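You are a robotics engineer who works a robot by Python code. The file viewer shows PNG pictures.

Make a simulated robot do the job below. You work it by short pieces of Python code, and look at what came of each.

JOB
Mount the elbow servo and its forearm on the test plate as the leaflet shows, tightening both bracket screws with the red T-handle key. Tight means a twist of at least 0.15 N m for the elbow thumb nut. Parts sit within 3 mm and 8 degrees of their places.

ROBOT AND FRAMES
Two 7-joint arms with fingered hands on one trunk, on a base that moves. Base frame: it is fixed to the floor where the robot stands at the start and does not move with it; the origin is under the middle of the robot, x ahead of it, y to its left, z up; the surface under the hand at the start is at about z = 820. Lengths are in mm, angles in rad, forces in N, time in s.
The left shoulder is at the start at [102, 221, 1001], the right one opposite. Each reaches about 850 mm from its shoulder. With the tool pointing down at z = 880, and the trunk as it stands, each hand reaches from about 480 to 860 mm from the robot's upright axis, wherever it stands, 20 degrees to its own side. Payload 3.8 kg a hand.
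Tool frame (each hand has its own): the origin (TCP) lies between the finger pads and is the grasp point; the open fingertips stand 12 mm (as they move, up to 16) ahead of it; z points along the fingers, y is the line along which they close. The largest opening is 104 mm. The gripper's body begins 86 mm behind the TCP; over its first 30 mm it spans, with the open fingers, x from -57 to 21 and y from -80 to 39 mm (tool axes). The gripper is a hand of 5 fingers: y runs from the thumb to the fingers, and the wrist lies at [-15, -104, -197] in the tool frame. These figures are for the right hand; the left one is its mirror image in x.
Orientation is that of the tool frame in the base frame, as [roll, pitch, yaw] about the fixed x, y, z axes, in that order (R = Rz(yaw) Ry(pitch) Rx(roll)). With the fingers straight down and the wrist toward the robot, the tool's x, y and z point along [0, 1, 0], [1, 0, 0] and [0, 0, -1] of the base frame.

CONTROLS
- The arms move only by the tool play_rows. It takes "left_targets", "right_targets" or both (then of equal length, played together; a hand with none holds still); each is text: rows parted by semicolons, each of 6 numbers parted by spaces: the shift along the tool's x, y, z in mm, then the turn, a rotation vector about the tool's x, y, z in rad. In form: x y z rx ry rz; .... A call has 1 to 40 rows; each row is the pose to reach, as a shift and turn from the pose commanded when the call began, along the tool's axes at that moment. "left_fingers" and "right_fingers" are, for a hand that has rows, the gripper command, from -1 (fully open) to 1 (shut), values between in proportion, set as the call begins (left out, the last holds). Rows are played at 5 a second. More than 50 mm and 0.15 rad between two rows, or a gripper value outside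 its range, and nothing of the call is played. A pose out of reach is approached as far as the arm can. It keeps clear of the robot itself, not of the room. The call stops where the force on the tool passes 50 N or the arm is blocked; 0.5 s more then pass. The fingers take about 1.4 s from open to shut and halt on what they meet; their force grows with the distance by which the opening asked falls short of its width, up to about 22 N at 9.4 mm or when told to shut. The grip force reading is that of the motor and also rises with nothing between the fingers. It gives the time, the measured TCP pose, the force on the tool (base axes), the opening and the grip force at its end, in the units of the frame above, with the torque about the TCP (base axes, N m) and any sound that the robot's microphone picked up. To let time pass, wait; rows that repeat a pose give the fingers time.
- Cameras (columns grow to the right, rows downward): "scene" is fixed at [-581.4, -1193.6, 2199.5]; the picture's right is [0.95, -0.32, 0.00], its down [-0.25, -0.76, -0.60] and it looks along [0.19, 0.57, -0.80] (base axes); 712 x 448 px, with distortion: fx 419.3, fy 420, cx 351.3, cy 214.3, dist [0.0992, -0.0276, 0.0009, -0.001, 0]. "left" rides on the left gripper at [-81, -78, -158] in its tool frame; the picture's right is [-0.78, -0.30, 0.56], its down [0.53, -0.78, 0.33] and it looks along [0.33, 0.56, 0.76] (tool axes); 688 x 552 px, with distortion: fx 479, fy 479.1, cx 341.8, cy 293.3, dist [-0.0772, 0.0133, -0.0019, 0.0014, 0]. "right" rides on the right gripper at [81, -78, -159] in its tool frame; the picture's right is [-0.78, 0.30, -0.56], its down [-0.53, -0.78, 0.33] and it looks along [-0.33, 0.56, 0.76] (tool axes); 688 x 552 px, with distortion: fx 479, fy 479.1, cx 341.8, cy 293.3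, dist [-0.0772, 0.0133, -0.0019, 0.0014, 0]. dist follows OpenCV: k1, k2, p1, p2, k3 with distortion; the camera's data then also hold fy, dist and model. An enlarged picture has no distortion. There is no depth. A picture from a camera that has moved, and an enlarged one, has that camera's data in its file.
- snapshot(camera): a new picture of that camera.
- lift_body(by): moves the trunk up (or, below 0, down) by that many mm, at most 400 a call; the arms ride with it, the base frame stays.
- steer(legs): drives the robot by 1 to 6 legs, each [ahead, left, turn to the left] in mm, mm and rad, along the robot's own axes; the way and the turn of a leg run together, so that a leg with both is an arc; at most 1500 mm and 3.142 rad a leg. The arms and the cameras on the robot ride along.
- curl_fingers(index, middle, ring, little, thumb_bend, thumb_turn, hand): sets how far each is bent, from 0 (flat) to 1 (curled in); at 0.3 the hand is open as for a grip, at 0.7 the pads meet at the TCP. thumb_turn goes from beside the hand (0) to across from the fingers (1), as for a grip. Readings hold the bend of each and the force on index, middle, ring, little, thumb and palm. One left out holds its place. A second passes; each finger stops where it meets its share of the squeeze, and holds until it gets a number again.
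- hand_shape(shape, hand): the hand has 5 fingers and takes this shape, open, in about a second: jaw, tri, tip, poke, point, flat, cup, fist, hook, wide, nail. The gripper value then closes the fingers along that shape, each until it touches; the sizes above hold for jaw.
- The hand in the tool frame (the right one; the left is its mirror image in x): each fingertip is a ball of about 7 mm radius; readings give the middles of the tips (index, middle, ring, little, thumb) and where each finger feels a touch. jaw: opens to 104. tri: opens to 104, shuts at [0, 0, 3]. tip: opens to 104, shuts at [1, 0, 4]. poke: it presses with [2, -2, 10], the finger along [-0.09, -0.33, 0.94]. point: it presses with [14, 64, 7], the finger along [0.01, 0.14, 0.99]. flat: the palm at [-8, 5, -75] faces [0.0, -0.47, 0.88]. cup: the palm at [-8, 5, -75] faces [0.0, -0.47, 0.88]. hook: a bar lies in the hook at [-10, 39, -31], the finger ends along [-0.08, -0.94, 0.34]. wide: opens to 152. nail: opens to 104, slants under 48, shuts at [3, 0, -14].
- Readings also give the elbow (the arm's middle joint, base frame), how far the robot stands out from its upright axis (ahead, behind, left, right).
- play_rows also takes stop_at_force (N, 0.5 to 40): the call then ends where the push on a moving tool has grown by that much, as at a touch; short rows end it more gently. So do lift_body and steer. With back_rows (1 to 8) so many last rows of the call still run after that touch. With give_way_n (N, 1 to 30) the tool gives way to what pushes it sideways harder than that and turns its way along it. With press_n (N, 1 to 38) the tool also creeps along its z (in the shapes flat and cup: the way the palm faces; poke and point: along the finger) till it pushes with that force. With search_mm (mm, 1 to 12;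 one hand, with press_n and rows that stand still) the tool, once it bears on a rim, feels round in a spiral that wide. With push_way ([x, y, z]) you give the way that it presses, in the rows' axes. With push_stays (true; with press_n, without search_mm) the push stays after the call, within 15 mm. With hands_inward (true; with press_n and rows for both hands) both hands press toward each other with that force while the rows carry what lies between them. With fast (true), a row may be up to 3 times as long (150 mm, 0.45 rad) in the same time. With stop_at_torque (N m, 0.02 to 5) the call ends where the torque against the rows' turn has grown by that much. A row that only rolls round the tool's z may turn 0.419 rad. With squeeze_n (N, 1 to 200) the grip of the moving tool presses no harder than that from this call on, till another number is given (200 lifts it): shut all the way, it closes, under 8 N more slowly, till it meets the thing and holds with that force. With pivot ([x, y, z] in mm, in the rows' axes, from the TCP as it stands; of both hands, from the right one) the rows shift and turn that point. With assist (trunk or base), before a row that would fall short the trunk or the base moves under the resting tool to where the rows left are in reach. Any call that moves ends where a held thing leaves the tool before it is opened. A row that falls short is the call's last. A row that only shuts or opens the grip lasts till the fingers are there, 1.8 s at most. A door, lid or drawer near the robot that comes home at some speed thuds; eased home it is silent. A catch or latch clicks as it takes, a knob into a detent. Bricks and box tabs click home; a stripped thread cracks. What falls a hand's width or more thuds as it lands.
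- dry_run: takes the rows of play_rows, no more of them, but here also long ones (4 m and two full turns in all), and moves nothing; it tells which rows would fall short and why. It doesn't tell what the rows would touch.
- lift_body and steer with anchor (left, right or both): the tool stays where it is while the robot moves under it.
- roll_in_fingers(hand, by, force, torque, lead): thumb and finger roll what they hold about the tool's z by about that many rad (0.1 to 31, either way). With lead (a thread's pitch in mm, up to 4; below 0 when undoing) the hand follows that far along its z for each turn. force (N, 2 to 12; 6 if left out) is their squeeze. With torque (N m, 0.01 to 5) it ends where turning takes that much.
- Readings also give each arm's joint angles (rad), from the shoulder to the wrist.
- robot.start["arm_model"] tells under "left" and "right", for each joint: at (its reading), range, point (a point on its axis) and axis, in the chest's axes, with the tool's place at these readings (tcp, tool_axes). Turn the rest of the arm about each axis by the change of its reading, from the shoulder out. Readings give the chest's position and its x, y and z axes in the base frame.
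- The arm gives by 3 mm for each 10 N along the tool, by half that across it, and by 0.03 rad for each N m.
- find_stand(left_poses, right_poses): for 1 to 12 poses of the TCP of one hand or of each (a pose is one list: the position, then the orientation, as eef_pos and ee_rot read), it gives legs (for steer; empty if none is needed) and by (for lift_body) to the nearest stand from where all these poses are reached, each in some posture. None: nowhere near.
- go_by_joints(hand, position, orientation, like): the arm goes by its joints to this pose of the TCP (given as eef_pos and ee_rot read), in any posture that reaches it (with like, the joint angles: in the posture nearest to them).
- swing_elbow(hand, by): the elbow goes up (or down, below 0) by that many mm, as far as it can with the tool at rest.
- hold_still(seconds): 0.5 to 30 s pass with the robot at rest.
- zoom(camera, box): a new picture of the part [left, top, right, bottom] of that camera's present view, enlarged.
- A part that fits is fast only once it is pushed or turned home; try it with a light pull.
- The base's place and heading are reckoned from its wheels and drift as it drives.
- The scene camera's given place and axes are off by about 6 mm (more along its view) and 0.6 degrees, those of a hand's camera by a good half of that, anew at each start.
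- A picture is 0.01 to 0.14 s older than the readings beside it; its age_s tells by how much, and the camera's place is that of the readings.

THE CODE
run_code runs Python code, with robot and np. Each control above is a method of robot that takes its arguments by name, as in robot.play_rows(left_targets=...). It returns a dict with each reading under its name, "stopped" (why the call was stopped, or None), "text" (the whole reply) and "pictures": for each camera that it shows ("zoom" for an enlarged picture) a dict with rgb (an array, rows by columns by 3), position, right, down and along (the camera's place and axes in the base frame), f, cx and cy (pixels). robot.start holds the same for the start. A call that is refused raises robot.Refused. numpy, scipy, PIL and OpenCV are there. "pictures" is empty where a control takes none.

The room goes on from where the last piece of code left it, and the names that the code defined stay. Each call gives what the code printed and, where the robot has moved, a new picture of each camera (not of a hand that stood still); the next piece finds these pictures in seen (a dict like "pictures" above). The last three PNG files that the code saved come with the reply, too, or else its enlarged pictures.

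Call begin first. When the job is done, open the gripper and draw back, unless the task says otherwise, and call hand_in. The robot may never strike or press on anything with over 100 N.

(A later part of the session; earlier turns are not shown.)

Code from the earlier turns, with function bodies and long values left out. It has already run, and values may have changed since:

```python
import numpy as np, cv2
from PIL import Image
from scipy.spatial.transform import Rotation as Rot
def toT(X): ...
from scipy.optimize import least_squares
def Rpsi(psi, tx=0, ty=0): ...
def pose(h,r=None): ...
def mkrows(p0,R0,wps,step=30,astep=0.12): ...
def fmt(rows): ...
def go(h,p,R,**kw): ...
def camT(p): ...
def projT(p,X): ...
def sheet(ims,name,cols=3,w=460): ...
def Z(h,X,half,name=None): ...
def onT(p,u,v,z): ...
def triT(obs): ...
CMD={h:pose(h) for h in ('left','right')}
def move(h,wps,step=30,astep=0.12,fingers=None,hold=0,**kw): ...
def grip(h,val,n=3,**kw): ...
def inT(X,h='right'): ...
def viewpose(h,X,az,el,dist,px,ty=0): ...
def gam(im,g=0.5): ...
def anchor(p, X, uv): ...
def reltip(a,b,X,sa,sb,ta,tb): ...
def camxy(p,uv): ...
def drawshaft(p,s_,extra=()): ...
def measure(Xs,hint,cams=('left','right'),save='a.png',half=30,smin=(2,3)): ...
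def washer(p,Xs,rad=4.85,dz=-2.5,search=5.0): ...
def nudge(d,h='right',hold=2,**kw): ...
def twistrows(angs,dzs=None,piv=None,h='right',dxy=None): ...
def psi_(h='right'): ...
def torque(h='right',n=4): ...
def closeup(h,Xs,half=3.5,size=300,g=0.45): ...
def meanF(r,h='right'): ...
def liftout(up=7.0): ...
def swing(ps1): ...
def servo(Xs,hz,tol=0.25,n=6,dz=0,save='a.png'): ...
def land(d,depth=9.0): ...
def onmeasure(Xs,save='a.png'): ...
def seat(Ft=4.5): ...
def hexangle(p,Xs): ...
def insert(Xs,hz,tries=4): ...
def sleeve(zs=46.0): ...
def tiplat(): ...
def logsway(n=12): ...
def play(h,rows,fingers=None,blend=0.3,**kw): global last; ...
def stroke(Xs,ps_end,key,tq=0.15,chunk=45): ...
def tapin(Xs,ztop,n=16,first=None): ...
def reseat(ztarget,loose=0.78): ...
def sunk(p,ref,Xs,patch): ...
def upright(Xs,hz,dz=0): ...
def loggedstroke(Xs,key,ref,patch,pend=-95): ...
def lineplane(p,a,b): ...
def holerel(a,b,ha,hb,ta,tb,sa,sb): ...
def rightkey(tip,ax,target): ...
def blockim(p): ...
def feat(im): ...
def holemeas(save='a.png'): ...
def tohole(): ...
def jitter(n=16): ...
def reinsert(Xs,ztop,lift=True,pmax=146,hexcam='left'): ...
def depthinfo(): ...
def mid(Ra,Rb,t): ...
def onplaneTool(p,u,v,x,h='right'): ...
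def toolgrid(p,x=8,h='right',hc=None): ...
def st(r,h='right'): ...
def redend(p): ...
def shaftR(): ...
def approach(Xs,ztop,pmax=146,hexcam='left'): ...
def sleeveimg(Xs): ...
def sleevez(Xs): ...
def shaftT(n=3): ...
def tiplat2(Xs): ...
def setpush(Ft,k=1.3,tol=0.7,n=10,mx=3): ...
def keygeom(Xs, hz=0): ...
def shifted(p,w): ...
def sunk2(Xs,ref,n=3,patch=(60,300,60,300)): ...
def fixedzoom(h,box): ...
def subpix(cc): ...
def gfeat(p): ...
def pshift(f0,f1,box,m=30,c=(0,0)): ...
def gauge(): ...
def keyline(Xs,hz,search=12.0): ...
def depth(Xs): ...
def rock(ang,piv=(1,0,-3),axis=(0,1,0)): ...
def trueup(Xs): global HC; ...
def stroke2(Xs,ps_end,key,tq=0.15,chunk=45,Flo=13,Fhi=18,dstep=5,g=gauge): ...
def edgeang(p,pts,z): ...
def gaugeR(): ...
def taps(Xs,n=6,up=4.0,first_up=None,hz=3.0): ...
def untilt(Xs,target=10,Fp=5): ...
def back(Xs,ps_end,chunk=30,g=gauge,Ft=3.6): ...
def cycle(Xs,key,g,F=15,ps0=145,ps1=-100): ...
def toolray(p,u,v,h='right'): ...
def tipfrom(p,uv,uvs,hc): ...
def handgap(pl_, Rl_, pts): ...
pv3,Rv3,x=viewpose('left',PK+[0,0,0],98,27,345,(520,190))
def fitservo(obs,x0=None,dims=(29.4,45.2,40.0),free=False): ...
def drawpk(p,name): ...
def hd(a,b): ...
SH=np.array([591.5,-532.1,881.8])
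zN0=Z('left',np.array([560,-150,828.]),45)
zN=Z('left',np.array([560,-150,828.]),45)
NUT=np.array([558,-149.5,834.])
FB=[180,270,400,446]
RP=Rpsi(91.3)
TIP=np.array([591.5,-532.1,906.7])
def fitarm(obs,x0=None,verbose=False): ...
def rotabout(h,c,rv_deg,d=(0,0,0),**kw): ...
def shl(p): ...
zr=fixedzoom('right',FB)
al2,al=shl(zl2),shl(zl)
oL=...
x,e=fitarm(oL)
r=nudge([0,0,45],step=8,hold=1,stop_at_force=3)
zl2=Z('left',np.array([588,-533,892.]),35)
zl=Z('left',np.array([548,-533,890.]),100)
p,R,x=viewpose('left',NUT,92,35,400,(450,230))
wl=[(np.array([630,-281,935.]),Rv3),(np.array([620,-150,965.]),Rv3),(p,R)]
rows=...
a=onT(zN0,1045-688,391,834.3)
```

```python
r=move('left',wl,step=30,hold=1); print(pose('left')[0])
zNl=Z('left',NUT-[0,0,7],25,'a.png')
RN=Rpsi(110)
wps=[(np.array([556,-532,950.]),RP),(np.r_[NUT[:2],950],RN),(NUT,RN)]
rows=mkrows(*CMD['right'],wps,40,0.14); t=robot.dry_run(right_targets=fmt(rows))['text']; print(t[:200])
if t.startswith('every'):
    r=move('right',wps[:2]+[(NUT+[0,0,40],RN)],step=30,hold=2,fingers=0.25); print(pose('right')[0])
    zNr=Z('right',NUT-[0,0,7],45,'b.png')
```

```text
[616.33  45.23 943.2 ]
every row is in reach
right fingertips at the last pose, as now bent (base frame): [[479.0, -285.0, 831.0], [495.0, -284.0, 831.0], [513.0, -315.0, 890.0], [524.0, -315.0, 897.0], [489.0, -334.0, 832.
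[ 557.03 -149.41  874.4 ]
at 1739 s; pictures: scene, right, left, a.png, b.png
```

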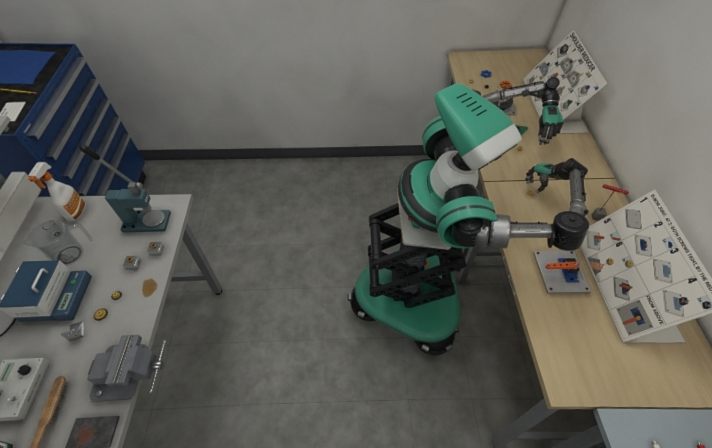

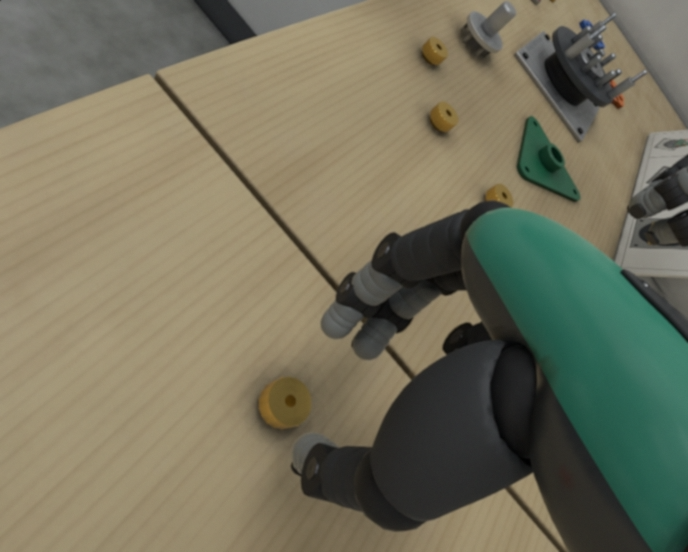

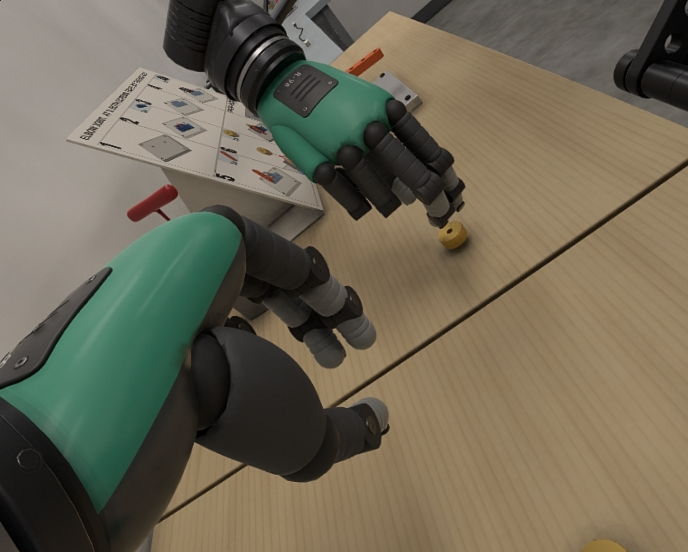

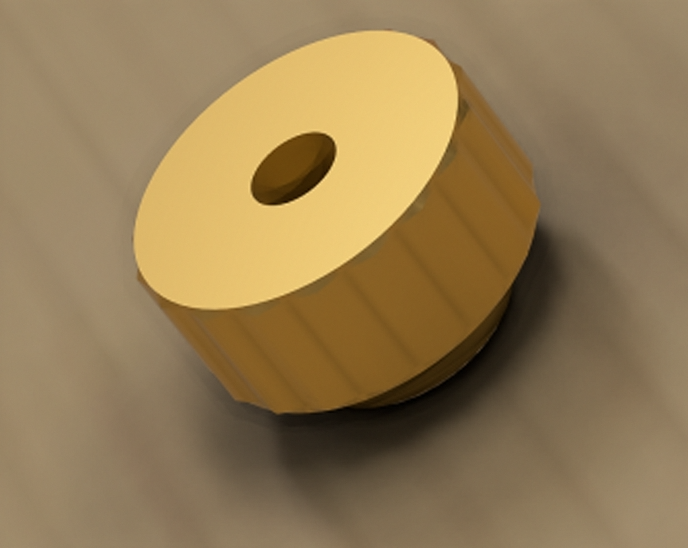

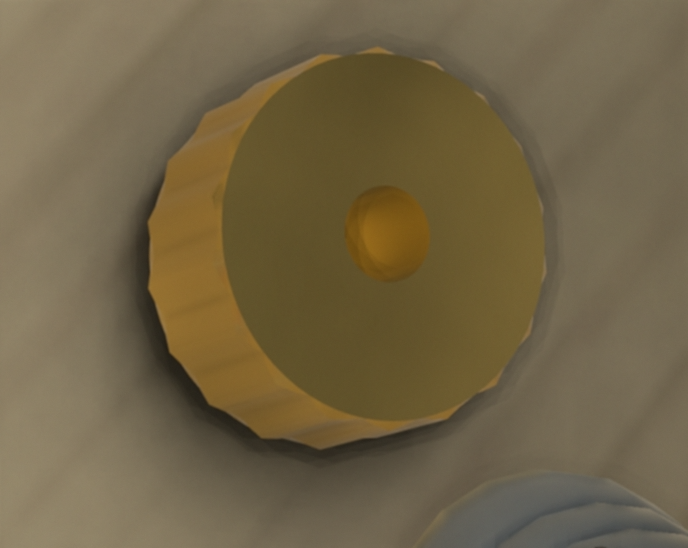

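```python
X,e=triT([(zNl,293,168),(zNr,387,233)]); print(X,e)
X2,e=triT([(zNl,293,168),(zN,337,268),(zN0,340,227)]); print(X2,e)
def circ(p,c,r,im,col,R=np.eye(3)):
    t=np.linspace(0,2*np.pi,60); P=np.array(c)+(R@np.stack([r*np.cos(t),r*np.sin(t),0*t])).T
    cv2.polylines(im,[np.round(projT(p,P)*16).astype(np.int32)],True,col,1,cv2.LINE_AA,4)
a=anchor(zNl,X,(293,168)); im=gam(zNl['rgb']).copy()
circ(a,X,11,im,(255,0,0)); circ(a,X-[0,0,10],11.4,im,(0,255,0)); circ(a,X-[0,0,14],8,im,(0,0,255)); circ(a,X,2.9,im,(255,0,0))
Image.fromarray(im).save('a.png')
print(inT(X),inT(onT(zNr,387,233,834)))
```

```text
[ 556.48 -150.03  835.47] [0.16, 0.16]
[ 557.11 -148.86  836.24] [0.51, 0.33, 0.63]
[ 0.73 -0.62 38.92] [ 0.28  0.02 40.4 ]
at 1739 s; pictures: a.png
```

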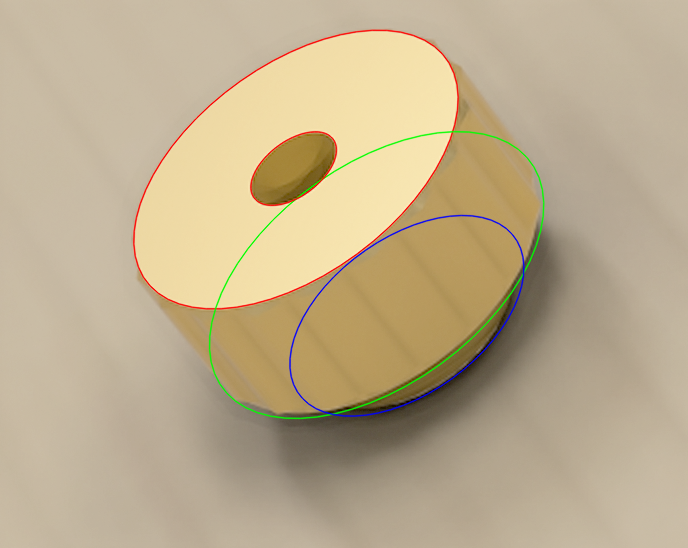

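```python
NT=onT(zNr,387,233,835); print(NT)
Pg=NT-RN@np.array([-0.3,0.8,0]); Pg[2]=833.8
r=go('right',Pg+[0,0,8],RN,step=12,hold=2,fingers=0.35,blend=0); print(pose('right')[0],Pg)
r=go('right',Pg,RN,step=2,hold=3,blend=0,stop_at_force=2); print(pose('right')[0]); st(r)
NB=[270,320,410,432]
zr=fixedzoom('right',NB); Image.fromarray(gam(zr['rgb'])).save('b.png')
zl=Z('left',NT-[0,0,5],40); Image.fromarray(gam(zl['rgb'])).save('a.png')
```

```text
[ 556.44 -149.79  835.  ]
short by 2.1 mm 0.3 deg
[ 557.1  -148.97  840.8 ] [ 556.43 -150.65  833.8 ]
[ 555.92 -149.86  835.1 ]
[0.57, 0.57, 0.95, 0.96, 0.57, 1.0] [0.0, 0.1, 0.0, 0.0, 0.0, 0.1] F [-0.26  0.27  0.07] None
at 1742 s; pictures: scene, right, b.png, a.png
```

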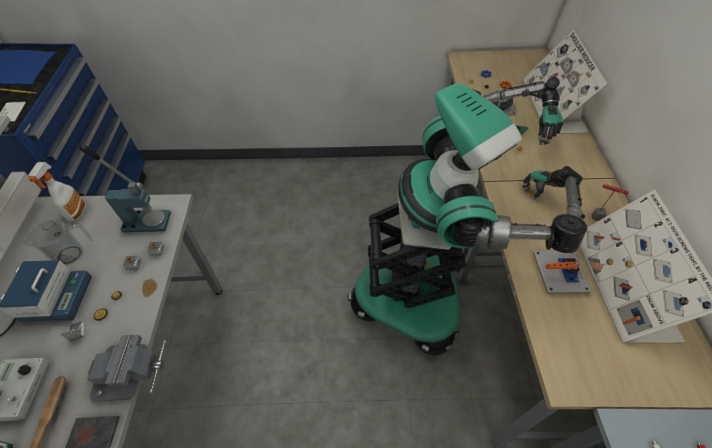

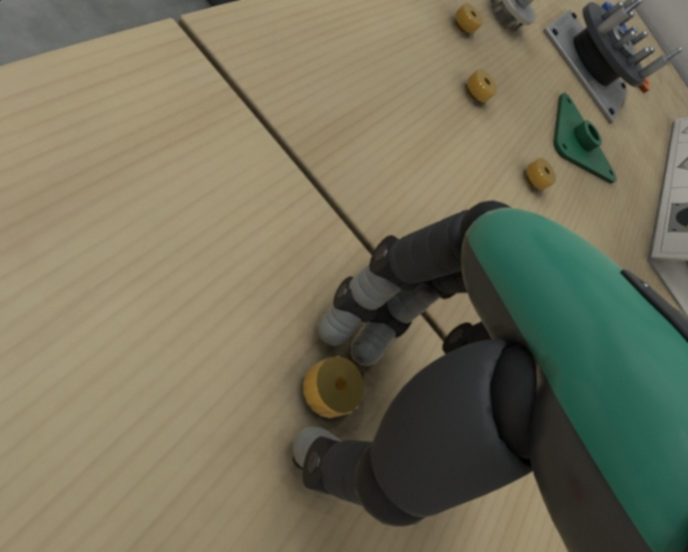

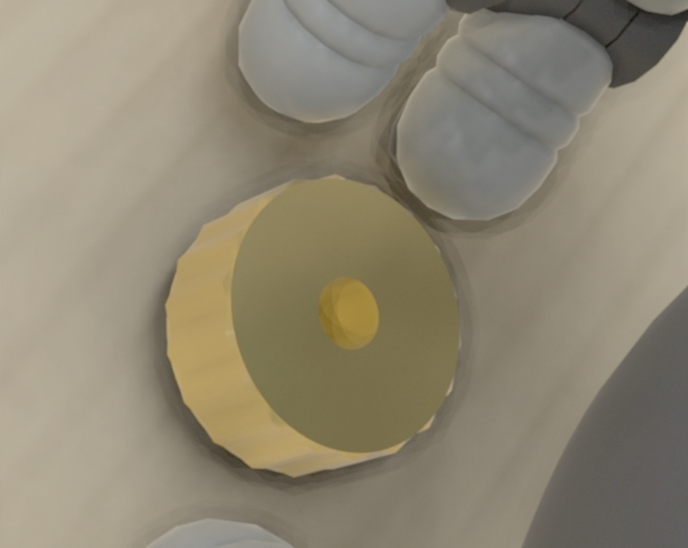

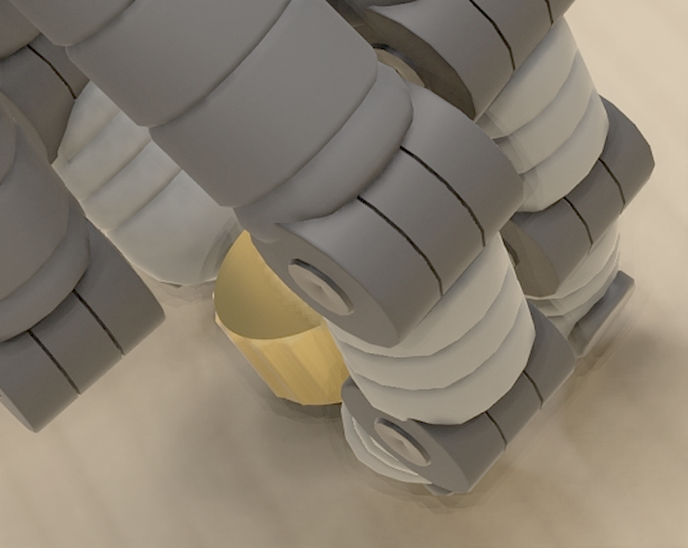

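```python
print(inT(onT(zr,349,313,835)))
r=nudge([0,0,-0.7],hold=3); print(pose('right')[0])
for v in (0.53,0.61,0.68,0.76):
    r=grip('right',v,n=4,blend=0); print(v,r['right_grip_width']); st(r)
refN=fixedzoom('right',NB); refNpose=pose('right')
print(refNpose[0])
r=nudge([0,0,12],step=3,hold=3); st(r); print(r['right_grip_width'])
z1=fixedzoom('right',NB)
sheet([gam(refN['rgb']),gam(z1['rgb'])],'b.png',2,688)
```

```text
[-0.45  0.    0.1 ]
[ 556.2  -149.78  834.6 ]
0.53 23.0
[0.61, 0.61, 0.95, 0.96, 0.62, 1.0] [0.0, 0.0, 0.1, 0.1, 0.0, 0.0] F [-0.15  0.01 -0.12] None
0.61 22.3
[0.62, 0.63, 0.99, 1.0, 0.62, 1.0] [0.7, 1.0, 0.0, 0.1, 1.4, 0.0] F [ 0.11 -0.13  0.09] [[4.5, 13.6, 3.6], [-6.0, 12.4, 3.3], None, None, [0.9, -8.2, 2.5]]
0.68 19.2
[0.63, 0.63, 1.0, 1.0, 0.64, 1.0] [3.7, 4.3, 0.0, 0.1, 7.3, 0.0] F [-0.12 -0.21  0.26] [[6.0, 13.2, 4.7], [-6.3, 12.8, 2.9], None, None, [0.1, -7.7, 1.3]]
0.76 18.6
[0.63, 0.63, 1.0, 1.0, 0.64, 1.0] [7.0, 7.9, 0.1, 0.1, 13.8, 0.1] F [0.05 0.08 0.16] [[6.3, 12.7, 3.3], [-7.6, 11.2, 3.6], None, None, [0.3, -7.6, 2.2]]
[ 556.28 -150.38  833.1 ]
[0.63, 0.63, 1.0, 1.0, 0.64, 1.0] [4.4, 5.5, 0.0, 0.0, 9.7, 0.0] F [-0.03  0.22 -0.26] [[6.2, 12.0, 3.1], [-6.7, 11.8, 3.2], None, None, [0.3, -8.0, 2.5]]
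17.6
at 1749 s; pictures: scene, right, b.png
```

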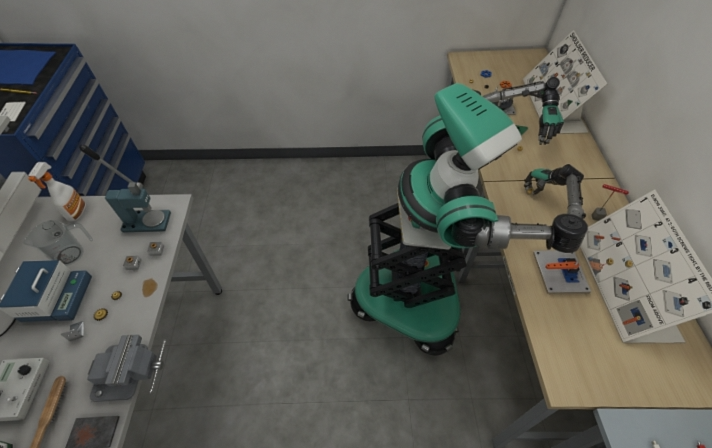

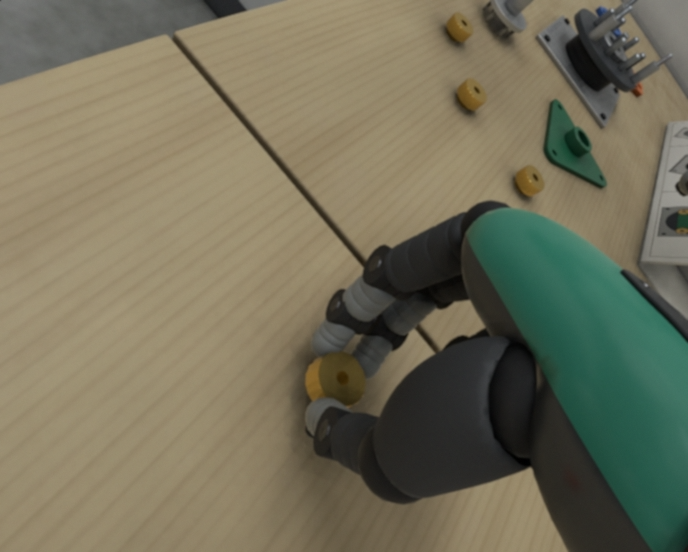

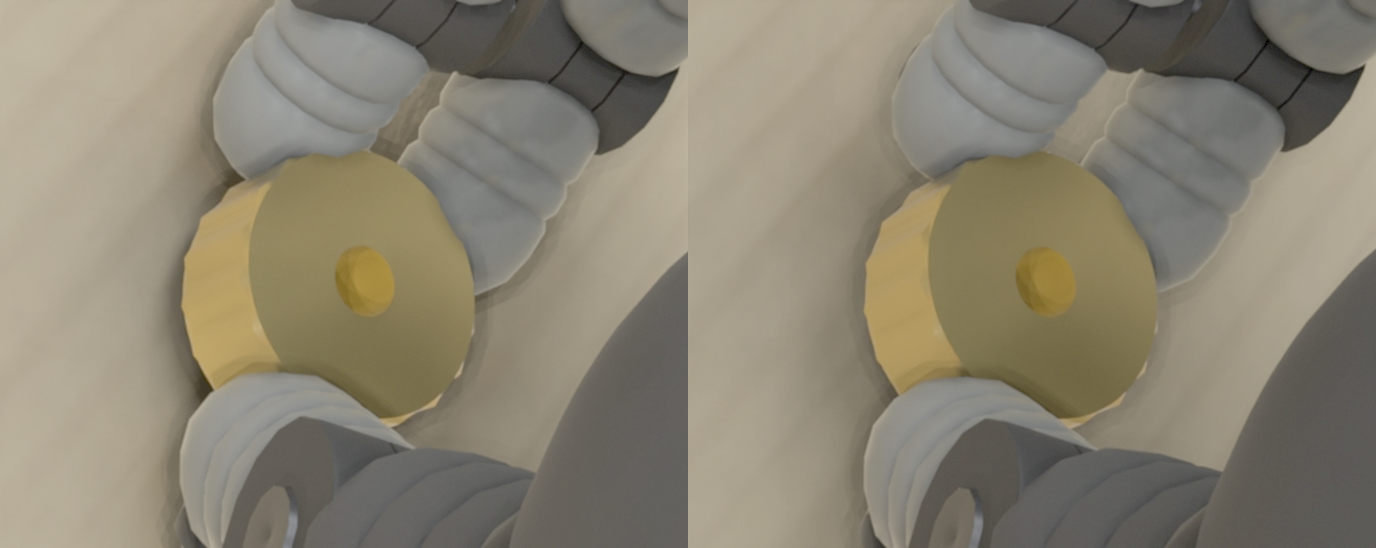

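```python
NC=np.array([-0.6,2.5,-1.5])  # nut top centre in the tool
R20=Rpsi(15)
Pn=np.r_[TIP[:2],0]-R20@NC; Pn[2]=930
p0=CMD['right'][0]
wps=[(np.r_[p0[:2],945],RN),(np.array([560,-400,950.]),Rpsi(85)),(np.r_[Pn[:2],950],R20),(Pn,R20)]
rows=mkrows(*CMD['right'],wps,20,0.09); print(len(rows),robot.dry_run(right_targets=fmt(rows))['text'][:200])
r=move('right',wps,step=20,astep=0.09,hold=2); st(r); print(pose('right')[0],Pn)
wl=[(np.array([620,-150,960.]),Rv3),(np.array([650,-281,921.]),Rv3),(pv3+[-8,8,-6],Rv3)]
r=move('left',wl,step=30,hold=2); print(pose('left')[0])
zl=Z('left',TIP+[0,0,8],40); Image.fromarray(gam(zl['rgb'])).save('a.png')
zr=fixedzoom('right',NB); Image.fromarray(gam(zr['rgb'])).save('b.png')
```

```text
33 every row is in reach
right fingertips at the last pose, as now bent (base frame): [[420.0, -675.0, 926.0], [421.0, -693.0, 927.0], [399.0, -709.0, 995.0], [397.0, -720.0, 1000.0], [391.0, -683.0, 928
[0.64, 0.63, 1.0, 1.0, 0.64, 1.0] [6.0, 6.0, 0.0, 0.0, 11.1, 0.1] F [-0.28  0.46 -0.83] [[7.1, 12.5, 2.8], [-7.3, 11.9, 2.9], None, None, [0.5, -7.5, 2.0]]
[ 587.84 -532.48  930.1 ] [ 588.93 -532.17  930.  ]
[ 649.45 -332.83  904.3 ]
at 1759 s; pictures: scene, right, left, a.png, b.png
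```

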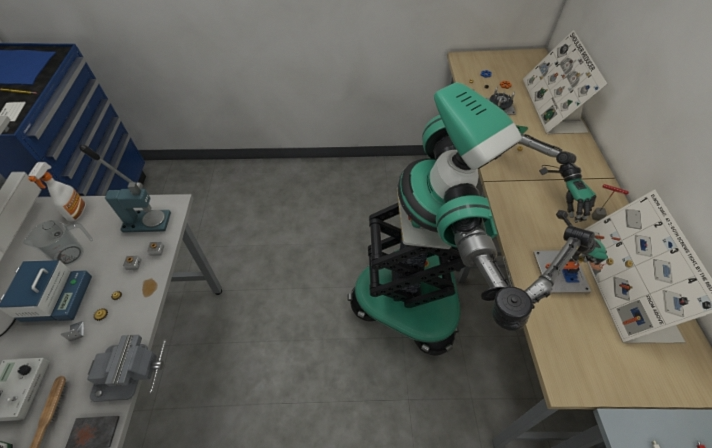

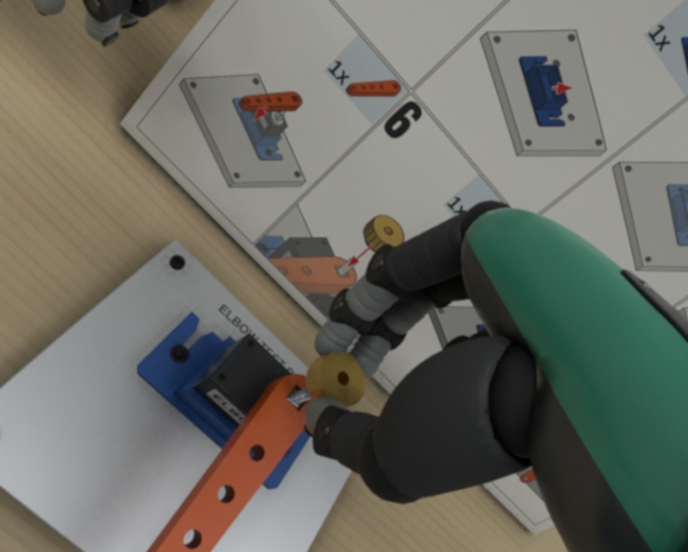

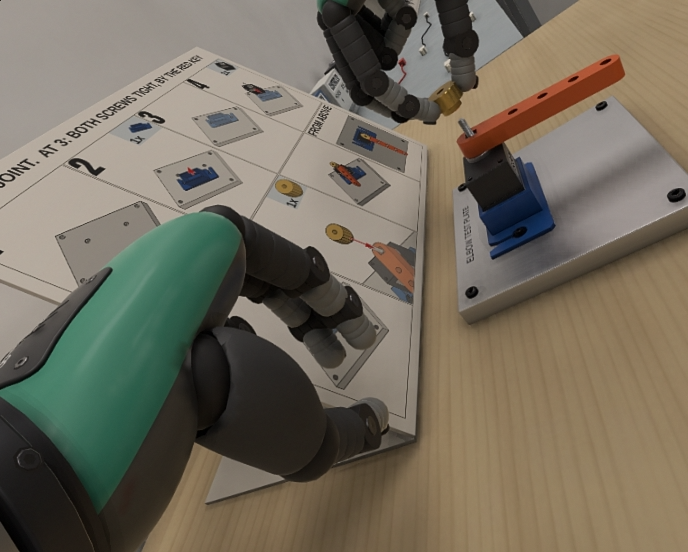

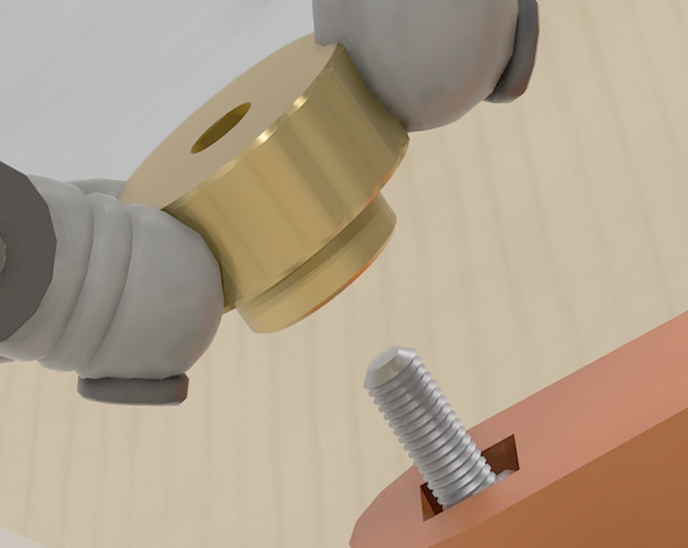

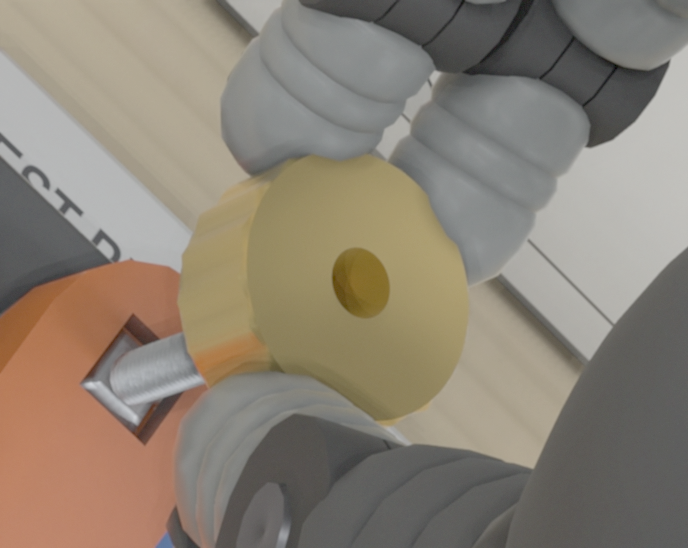

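```python
def fitnut(obs,x0=None,free=False,dims=(15.0,7.5,10.0)):
    t=np.linspace(0,2*np.pi,361)
    def f(x):
        H,rc,hh=x[5:8] if free else dims
        C={'hole':(2.9,0),'top':(11,0),'hb':(11.3,-hh),'cb':(rc,-H)}
        R=Rot.from_rotvec([x[3],x[4],0]).as_matrix(); out=[]; cache={}
        for p,k,uv in obs:
            if k=='c': out+=list(projT(p,x[:3])[0]-uv); continue
            if (id(p),k) not in cache:
                r,z=C[k]; cache[(id(p),k)]=projT(p,x[:3]+(R@np.stack([r*np.cos(t),r*np.sin(t),0*t+z])).T)
            U=cache[(id(p),k)]; d=np.linalg.norm(U[:-1]-uv,axis=1); i=d.argmin(); tg=U[i+1]-U[i-1 if i else -2]; tg/=np.linalg.norm(tg); w=uv-U[i]
            out.append(tg[0]*w[1]-tg[1]*w[0])
        return np.array(out)
    x0=np.r_[TIP+[0,0,24],0,0] if x0 is None else x0
    s=least_squares(f,np.r_[x0[:5],dims] if free else x0[:5],diff_step=None,x_scale=[1,1,1,.05,.05]+([1,1,1] if free else []))
    return s.x,np.round(s.fun,1)
def drawnut(p,x,name,dims=(15.0,7.5,10.0)):
    H,rc,hh=dims; im=gam(p['rgb']).copy(); R=Rot.from_rotvec([x[3],x[4],0]).as_matrix()
    for r,z,c in [(2.9,0,(255,0,0)),(11,0,(255,0,0)),(11.3,-hh,(0,160,0)),(rc,-H,(0,0,255))]: circ(p,x[:3]+R@[0,0,z],r,im,c,R)
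    for z,rr in [(0,1.5),(-1,2.5),(-8,2.5)]: circ(p,TIP+[0,0,z],rr,im,(255,0,255))
    Image.fromarray(im).save(name)
al=anchor(zl,TIP,(390,355)); shl_=al['position']-zl['position']; print(toT(shl_))
o=[(al,'c',(221,128)),(zr,'c',(361,282))]+[(al,'top',q) for q in [(230,84),(300,39),(335,47),(300,102),(265,135),(165,207),(165,138)]]+[(al,'cb',q) for q in [(256,333),(305,317),(355,277),(396,222)]]+[(al,'hb',q) for q in [(226,312),(379,190),(408,142)]]+[(zr,'top',q) for q in [(247,270),(269,195),(370,154),(467,300),(440,397),(390,421),(270,350)]]
x,e=fitnut(o,free=True); print(x[:3]-TIP,np.degrees(x[3:5]),x[5:],e)
drawnut(al,x,'a.png',x[5:]); drawnut(zr,x,'b.png',x[5:])
```

```text
[-0.09  0.03 -0.13]
[ 1.81 -1.14 23.2 ] [0.04 2.05] [14.75  6.85  9.74] [-0.9  1.3  0.3  2.9 -1.3 -0.2 -1.2  2.3  1.2 -0.9 -0.2 -1.3  0.7 -0.6  1.2  0.3 -0.1 -0.3  0.6 -1.6  4.3 -1.2  3.4  0.7 -0.2]
at 1759 s; pictures: a.png, b.png
```

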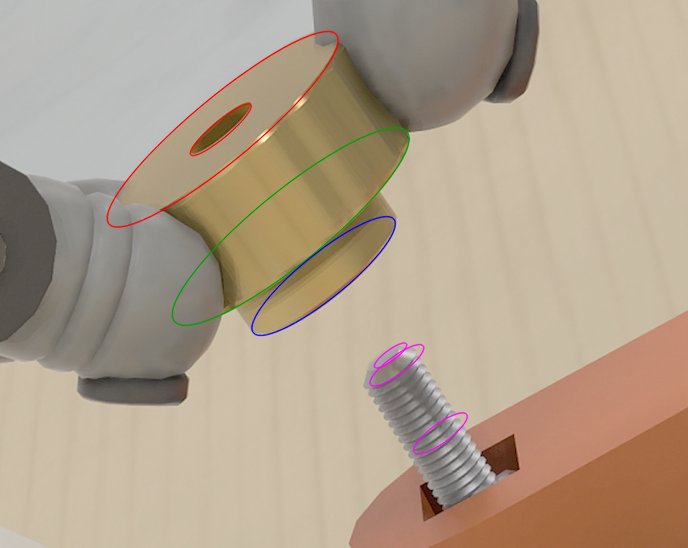

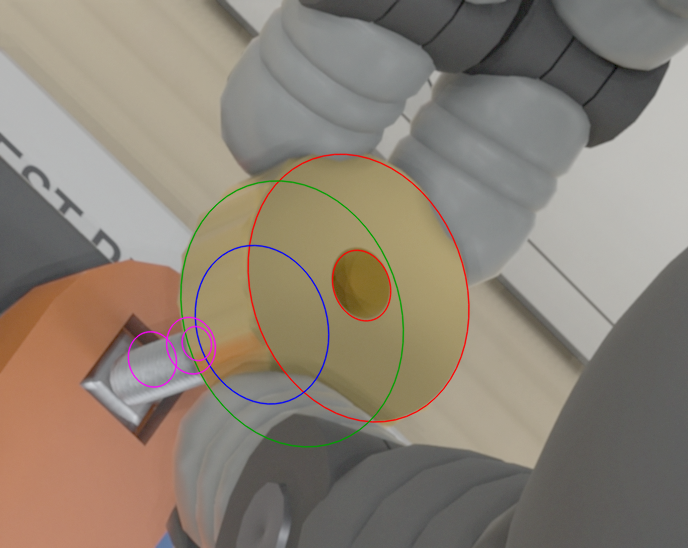

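```python
TB=np.array([591.5,-532.1,892.])
print(projT(zr,TB))
ar=anchor(zr,TB,(135,378)); print(toT(ar['position']-zr['position']))
o=[(ar if p is zr else p,k,q) for p,k,q in o]
DN=(14.8,6.9,9.8)
x,e=fitnut(o,dims=DN); Rn_=Rot.from_rotvec([x[3],x[4],0]).as_matrix(); bot=x[:3]+Rn_@[0,0,-14.8]
print(x[:3]-TIP,np.degrees(x[3:5]),bot-TIP,e)
drawnut(ar,x,'b.png',DN)
```

```text
[[116.84 371.31]]
[-0.44  1.6  -0.71]
[ 1.09  0.89 23.73] [0.44 1.7 ] [0.65 1.   8.94] [ 3.  -2.1  3.8 -1.3 -0.9 -0.6 -4.6  1.6  1.5  1.1  0.2  0.4 -0.4 -2.7 -4.1  0.6 -2.6 -5.3  3.7 -1.4 -1.8 -5.2  3.4  3.4  4. ]
at 1759 s; pictures: b.png
```

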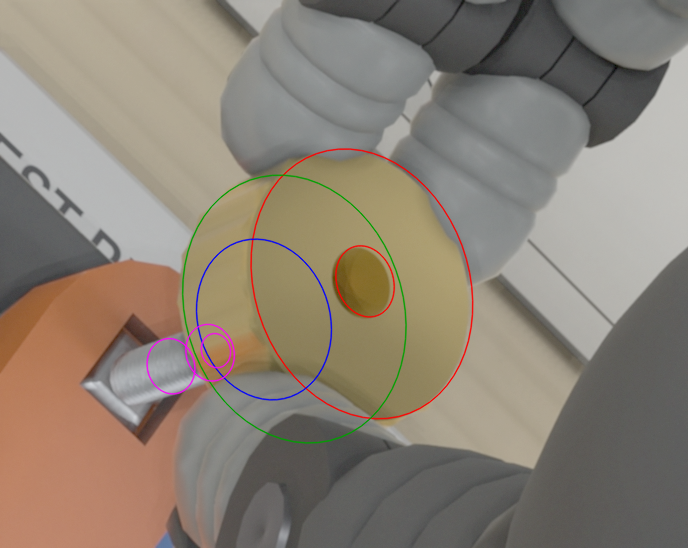

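```python
r=rotabout('right',bot,(-0.3,-1.6,0),(-0.6,-0.9,-6.5),step=2,hold=3); st(r); print(CMD['right'][0],pose('right')[0])
LB=None
zl=Z('left',TIP+[0,0,3],32); Image.fromarray(gam(zl['rgb'])).save('a.png')
NB2=[270,335,380,423]
zr=fixedzoom('right',NB2); Image.fromarray(gam(zr['rgb'])).save('b.png')
```

```text
[0.63, 0.63, 1.0, 1.0, 0.64, 1.0] [7.2, 7.1, 0.0, 0.1, 12.0, 0.0] F [ 0.04  0.25 -0.16] [[5.9, 13.4, 3.1], [-5.7, 12.7, 3.3], None, None, [1.1, -7.8, 1.1]]
[ 587.6  -533.09  923.43] [ 588.55 -533.1   923.  ]
at 1761 s; pictures: scene, right, a.png, b.png
```

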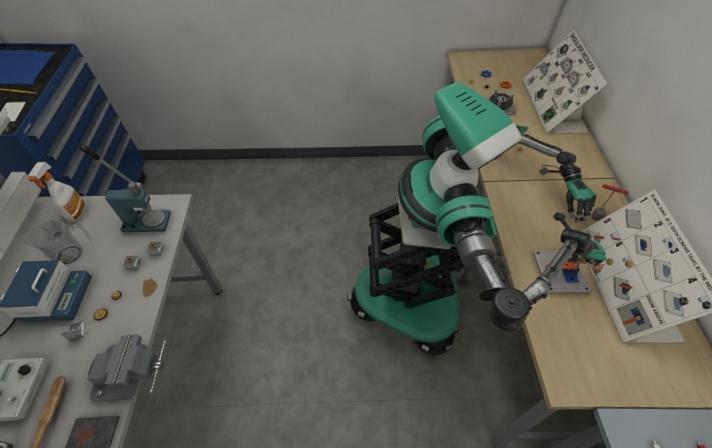

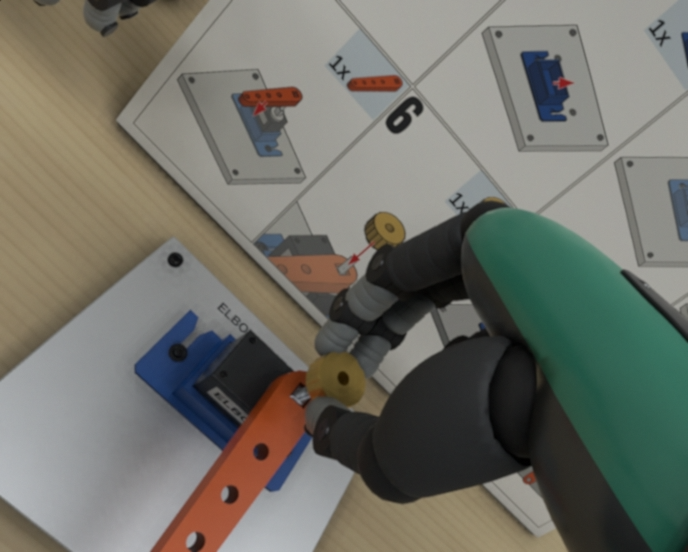

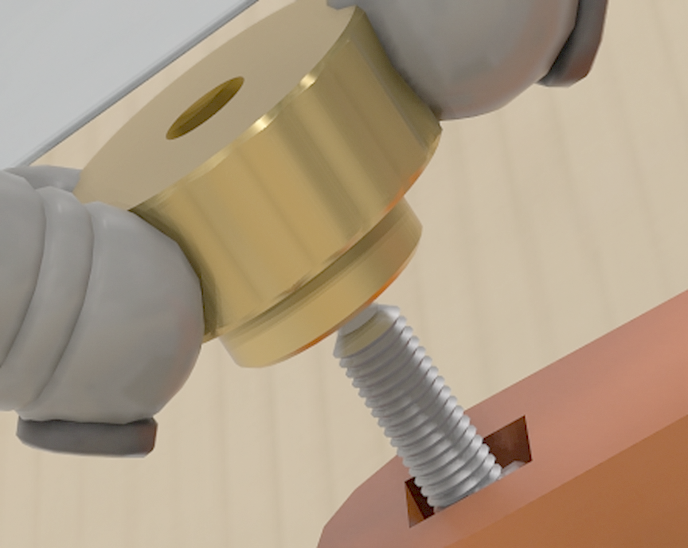

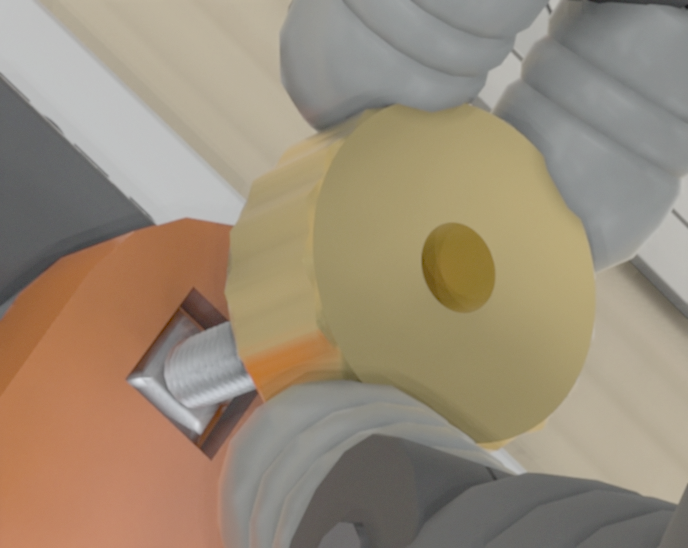

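```python
def latoff(p,uv_shaft,z_shaft,uv_nut,z_nut):
    X=np.r_[TIP[:2],z_shaft]; a=anchor(p,X,uv_shaft); o,M=camT(a); w=X-o; n=np.array([-w[1],w[0],0]); n/=np.linalg.norm(n)
    Y=np.r_[TIP[:2],z_nut]; q=projT(a,Y)[0]; ax=projT(a,Y+[0,0,1])[0]-q; ax/=np.linalg.norm(ax); pe=np.array([-ax[1],ax[0]])
    s=(projT(a,Y+n)[0]-q)@pe
    return n[:2],((np.array(uv_nut)-q)@pe)/s
def solve2(A,B): return np.linalg.solve(np.array([A[0],B[0]]),[A[1],B[1]])
A=latoff(zl,(369,337),905.3,(205,108),923.5); A2=latoff(zl,(369,337),905.3,(329,297),909); B=latoff(zr,(195,373),892,(458,267),923.5)
print(A,A2,B,solve2(A,B))
al=anchor(zl,TIP-[0,0,1.4],(369,337)); ar=anchor(zr,TB,(195,373))
o=[(al,'c',(205,108))]+[(al,'top',q) for q in [(225,28),(353,12),(310,79),(261,123),(131,210),(120,117)]]+[(al,'cb',q) for q in [(245,367),(320,340),(375,300),(421,235)]]+[(al,'hb',q) for q in [(205,342),(404,197),(440,130)]]
x,e=fitnut(o,dims=DN); print(x[:3]-TIP,np.degrees(x[3:5]),e)
```

```text
(array([0.99, 0.16]), np.float64(0.8522821993232031)) (array([0.99, 0.16]), np.float64(0.725346770587388)) (array([0.5 , 0.87]), np.float64(0.2750476939527583)) [ 0.9 -0.2]
[ 0.89  0.08 17.34] [-1.89  0.37] [-2.  -1.9  2.6 -1.1  1.3 -1.  -1.7 -1.2 -0.1  0.6  2.   0.3 -0.8  0.5 -2. ]
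at 1761 s; pictures: none, as the robot has not moved
```

```python
r=nudge([-0.8,0.1,-1.5],step=1,hold=2,stop_at_force=1.5); print(r['stopped'],pose('right')[0],CMD['right'][0]); st(r)
for i in range(5):
    r=nudge([0,0,-1.5],step=0.75,hold=2,stop_at_force=1.5)
    print(r['stopped'],pose('right')[0],CMD['right'][0]); st(r)
    if r['stopped'] or meanF(r)[2]>0.8: break
zl=Z('left',TIP+[0,0,0],32); Image.fromarray(gam(zl['rgb'])).save('a.png')
zr=fixedzoom('right',NB2); Image.fromarray(gam(zr['rgb'])).save('b.png')
```

```text
None [ 587.7  -533.36  922.  ] [ 586.8  -532.99  921.93]
[0.63, 0.63, 1.0, 1.0, 0.64, 1.0] [5.3, 6.6, 0.1, 0.0, 10.6, 0.0] F [ 0.08 -0.13 -0.83] [[5.8, 12.1, 4.3], [-6.4, 13.3, 3.8], None, None, [-0.3, -8.0, 2.4]]
None [ 586.75 -533.03  921.  ] [ 586.8  -532.99  920.43]
[0.63, 0.63, 1.0, 1.0, 0.64, 1.0] [4.5, 5.0, 0.0, 0.1, 8.8, 0.1] F [0.75 0.16 0.19] [[6.4, 12.2, 4.1], [-6.9, 12.2, 3.0], None, None, [0.0, -7.9, 1.7]]
None [ 587.39 -532.72  918.6 ] [ 586.8  -532.99  918.93]
[0.63, 0.63, 1.0, 1.0, 0.64, 1.0] [4.3, 5.2, 0.0, 0.1, 8.9, 0.0] F [ 0.13  0.29 -0.38] [[6.9, 11.5, 3.2], [-7.3, 12.3, 2.3], None, None, [0.3, -7.7, 3.4]]
None [ 587.87 -533.94  918.2 ] [ 586.8  -532.99  917.43]
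[0.63, 0.63, 1.0, 1.0, 0.64, 1.0] [4.7, 4.4, 0.1, 0.0, 8.6, 0.0] F [ 0.18  0.03 -0.61] [[6.5, 11.6, 4.2], [-7.3, 11.7, 4.1], None, None, [-0.1, -7.9, 3.0]]
None [ 587.23 -532.88  914.8 ] [ 586.8  -532.99  915.93]
[0.63, 0.63, 1.0, 1.0, 0.64, 1.0] [4.6, 4.4, 0.0, 0.1, 8.7, 0.1] F [ 0.17  0.51 -0.47] [[7.3, 11.8, 4.0], [-7.6, 11.8, 4.2], None, None, [-0.3, -8.1, 3.4]]
None [ 586.83 -532.59  913.6 ] [ 586.8  -532.99  914.43]
[0.63, 0.63, 1.0, 1.0, 0.64, 1.0] [4.8, 4.4, 0.0, 0.0, 8.7, 0.0] F [-0.14 -0.69 -0.19] [[6.3, 11.8, 3.5], [-6.7, 12.1, 4.0], None, None, [0.5, -7.0, 3.7]]
at 1767 s; pictures: scene, right, a.png, b.png
```

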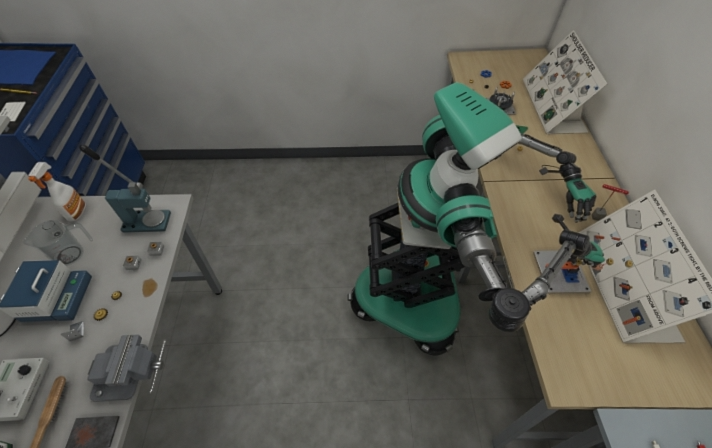

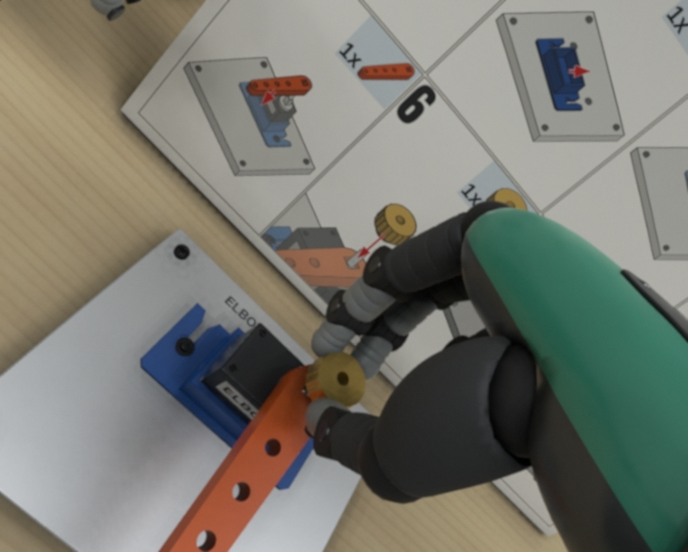

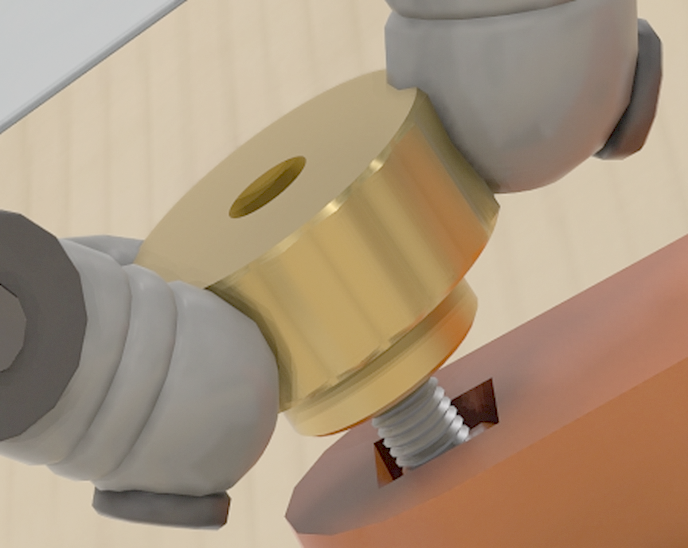

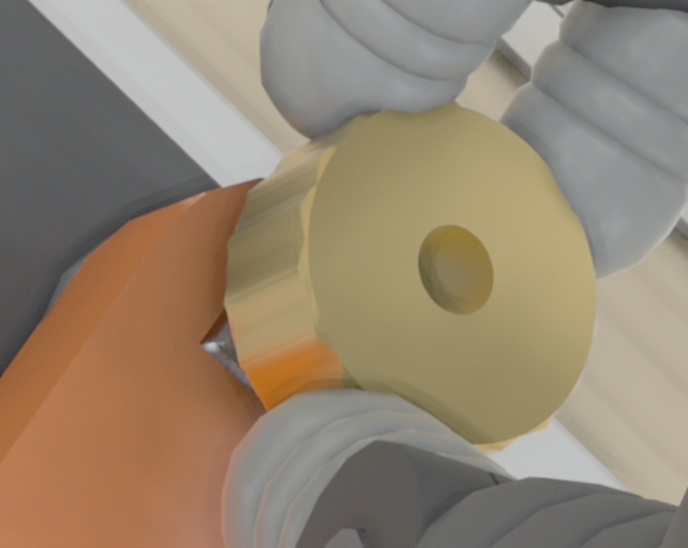

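```python
for i in range(6):
    r=nudge([0,0,-1.0],step=0.5,hold=2,stop_at_force=1.5)
    print(r['stopped'],pose('right')[0],CMD['right'][0]); st(r)
    if r['stopped'] or meanF(r)[2]>0.8: break
zl=Z('left',TIP+[0,0,-3],32); Image.fromarray(gam(zl['rgb'])).save('a.png')
zr=fixedzoom('right',NB2); Image.fromarray(gam(zr['rgb'])).save('b.png')
```

```text
None [ 587.18 -534.05  912.9 ] [ 586.8  -532.99  913.43]
[0.63, 0.63, 1.0, 1.0, 0.64, 1.0] [4.9, 4.5, 0.1, 0.0, 8.5, 0.0] F [ 0.19 -0.21 -1.14] [[7.2, 11.6, 3.9], [-7.2, 12.0, 3.6], None, None, [-0.5, -7.6, 3.1]]
None [ 587.31 -533.8   912.9 ] [ 586.8  -532.99  912.43]
[0.63, 0.63, 1.0, 1.0, 0.64, 1.0] [5.4, 4.4, 0.0, 0.1, 8.8, 0.1] F [ 0.36  0.45 -0.54] [[7.4, 11.7, 4.0], [-6.2, 11.7, 4.0], None, None, [0.1, -8.7, 3.1]]
stopped in row 3 (right hand): the force on the tool changed by as much as was asked; the commanded pose now lies on the row's line, as far along as the tool got [ 587.06 -533.35  912.4 ] [ 587.06 -533.35  912.4 ]
[0.63, 0.63, 1.0, 1.0, 0.64, 1.0] [6.8, 5.4, 0.0, 0.1, 10.2, 0.0] F [-0.    1.36 -1.  ] [[5.8, 13.1, 3.1], [-7.5, 11.4, 3.5], None, None, [0.0, -7.7, 2.2]]
at 1771 s; pictures: scene, right, a.png, b.png
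```

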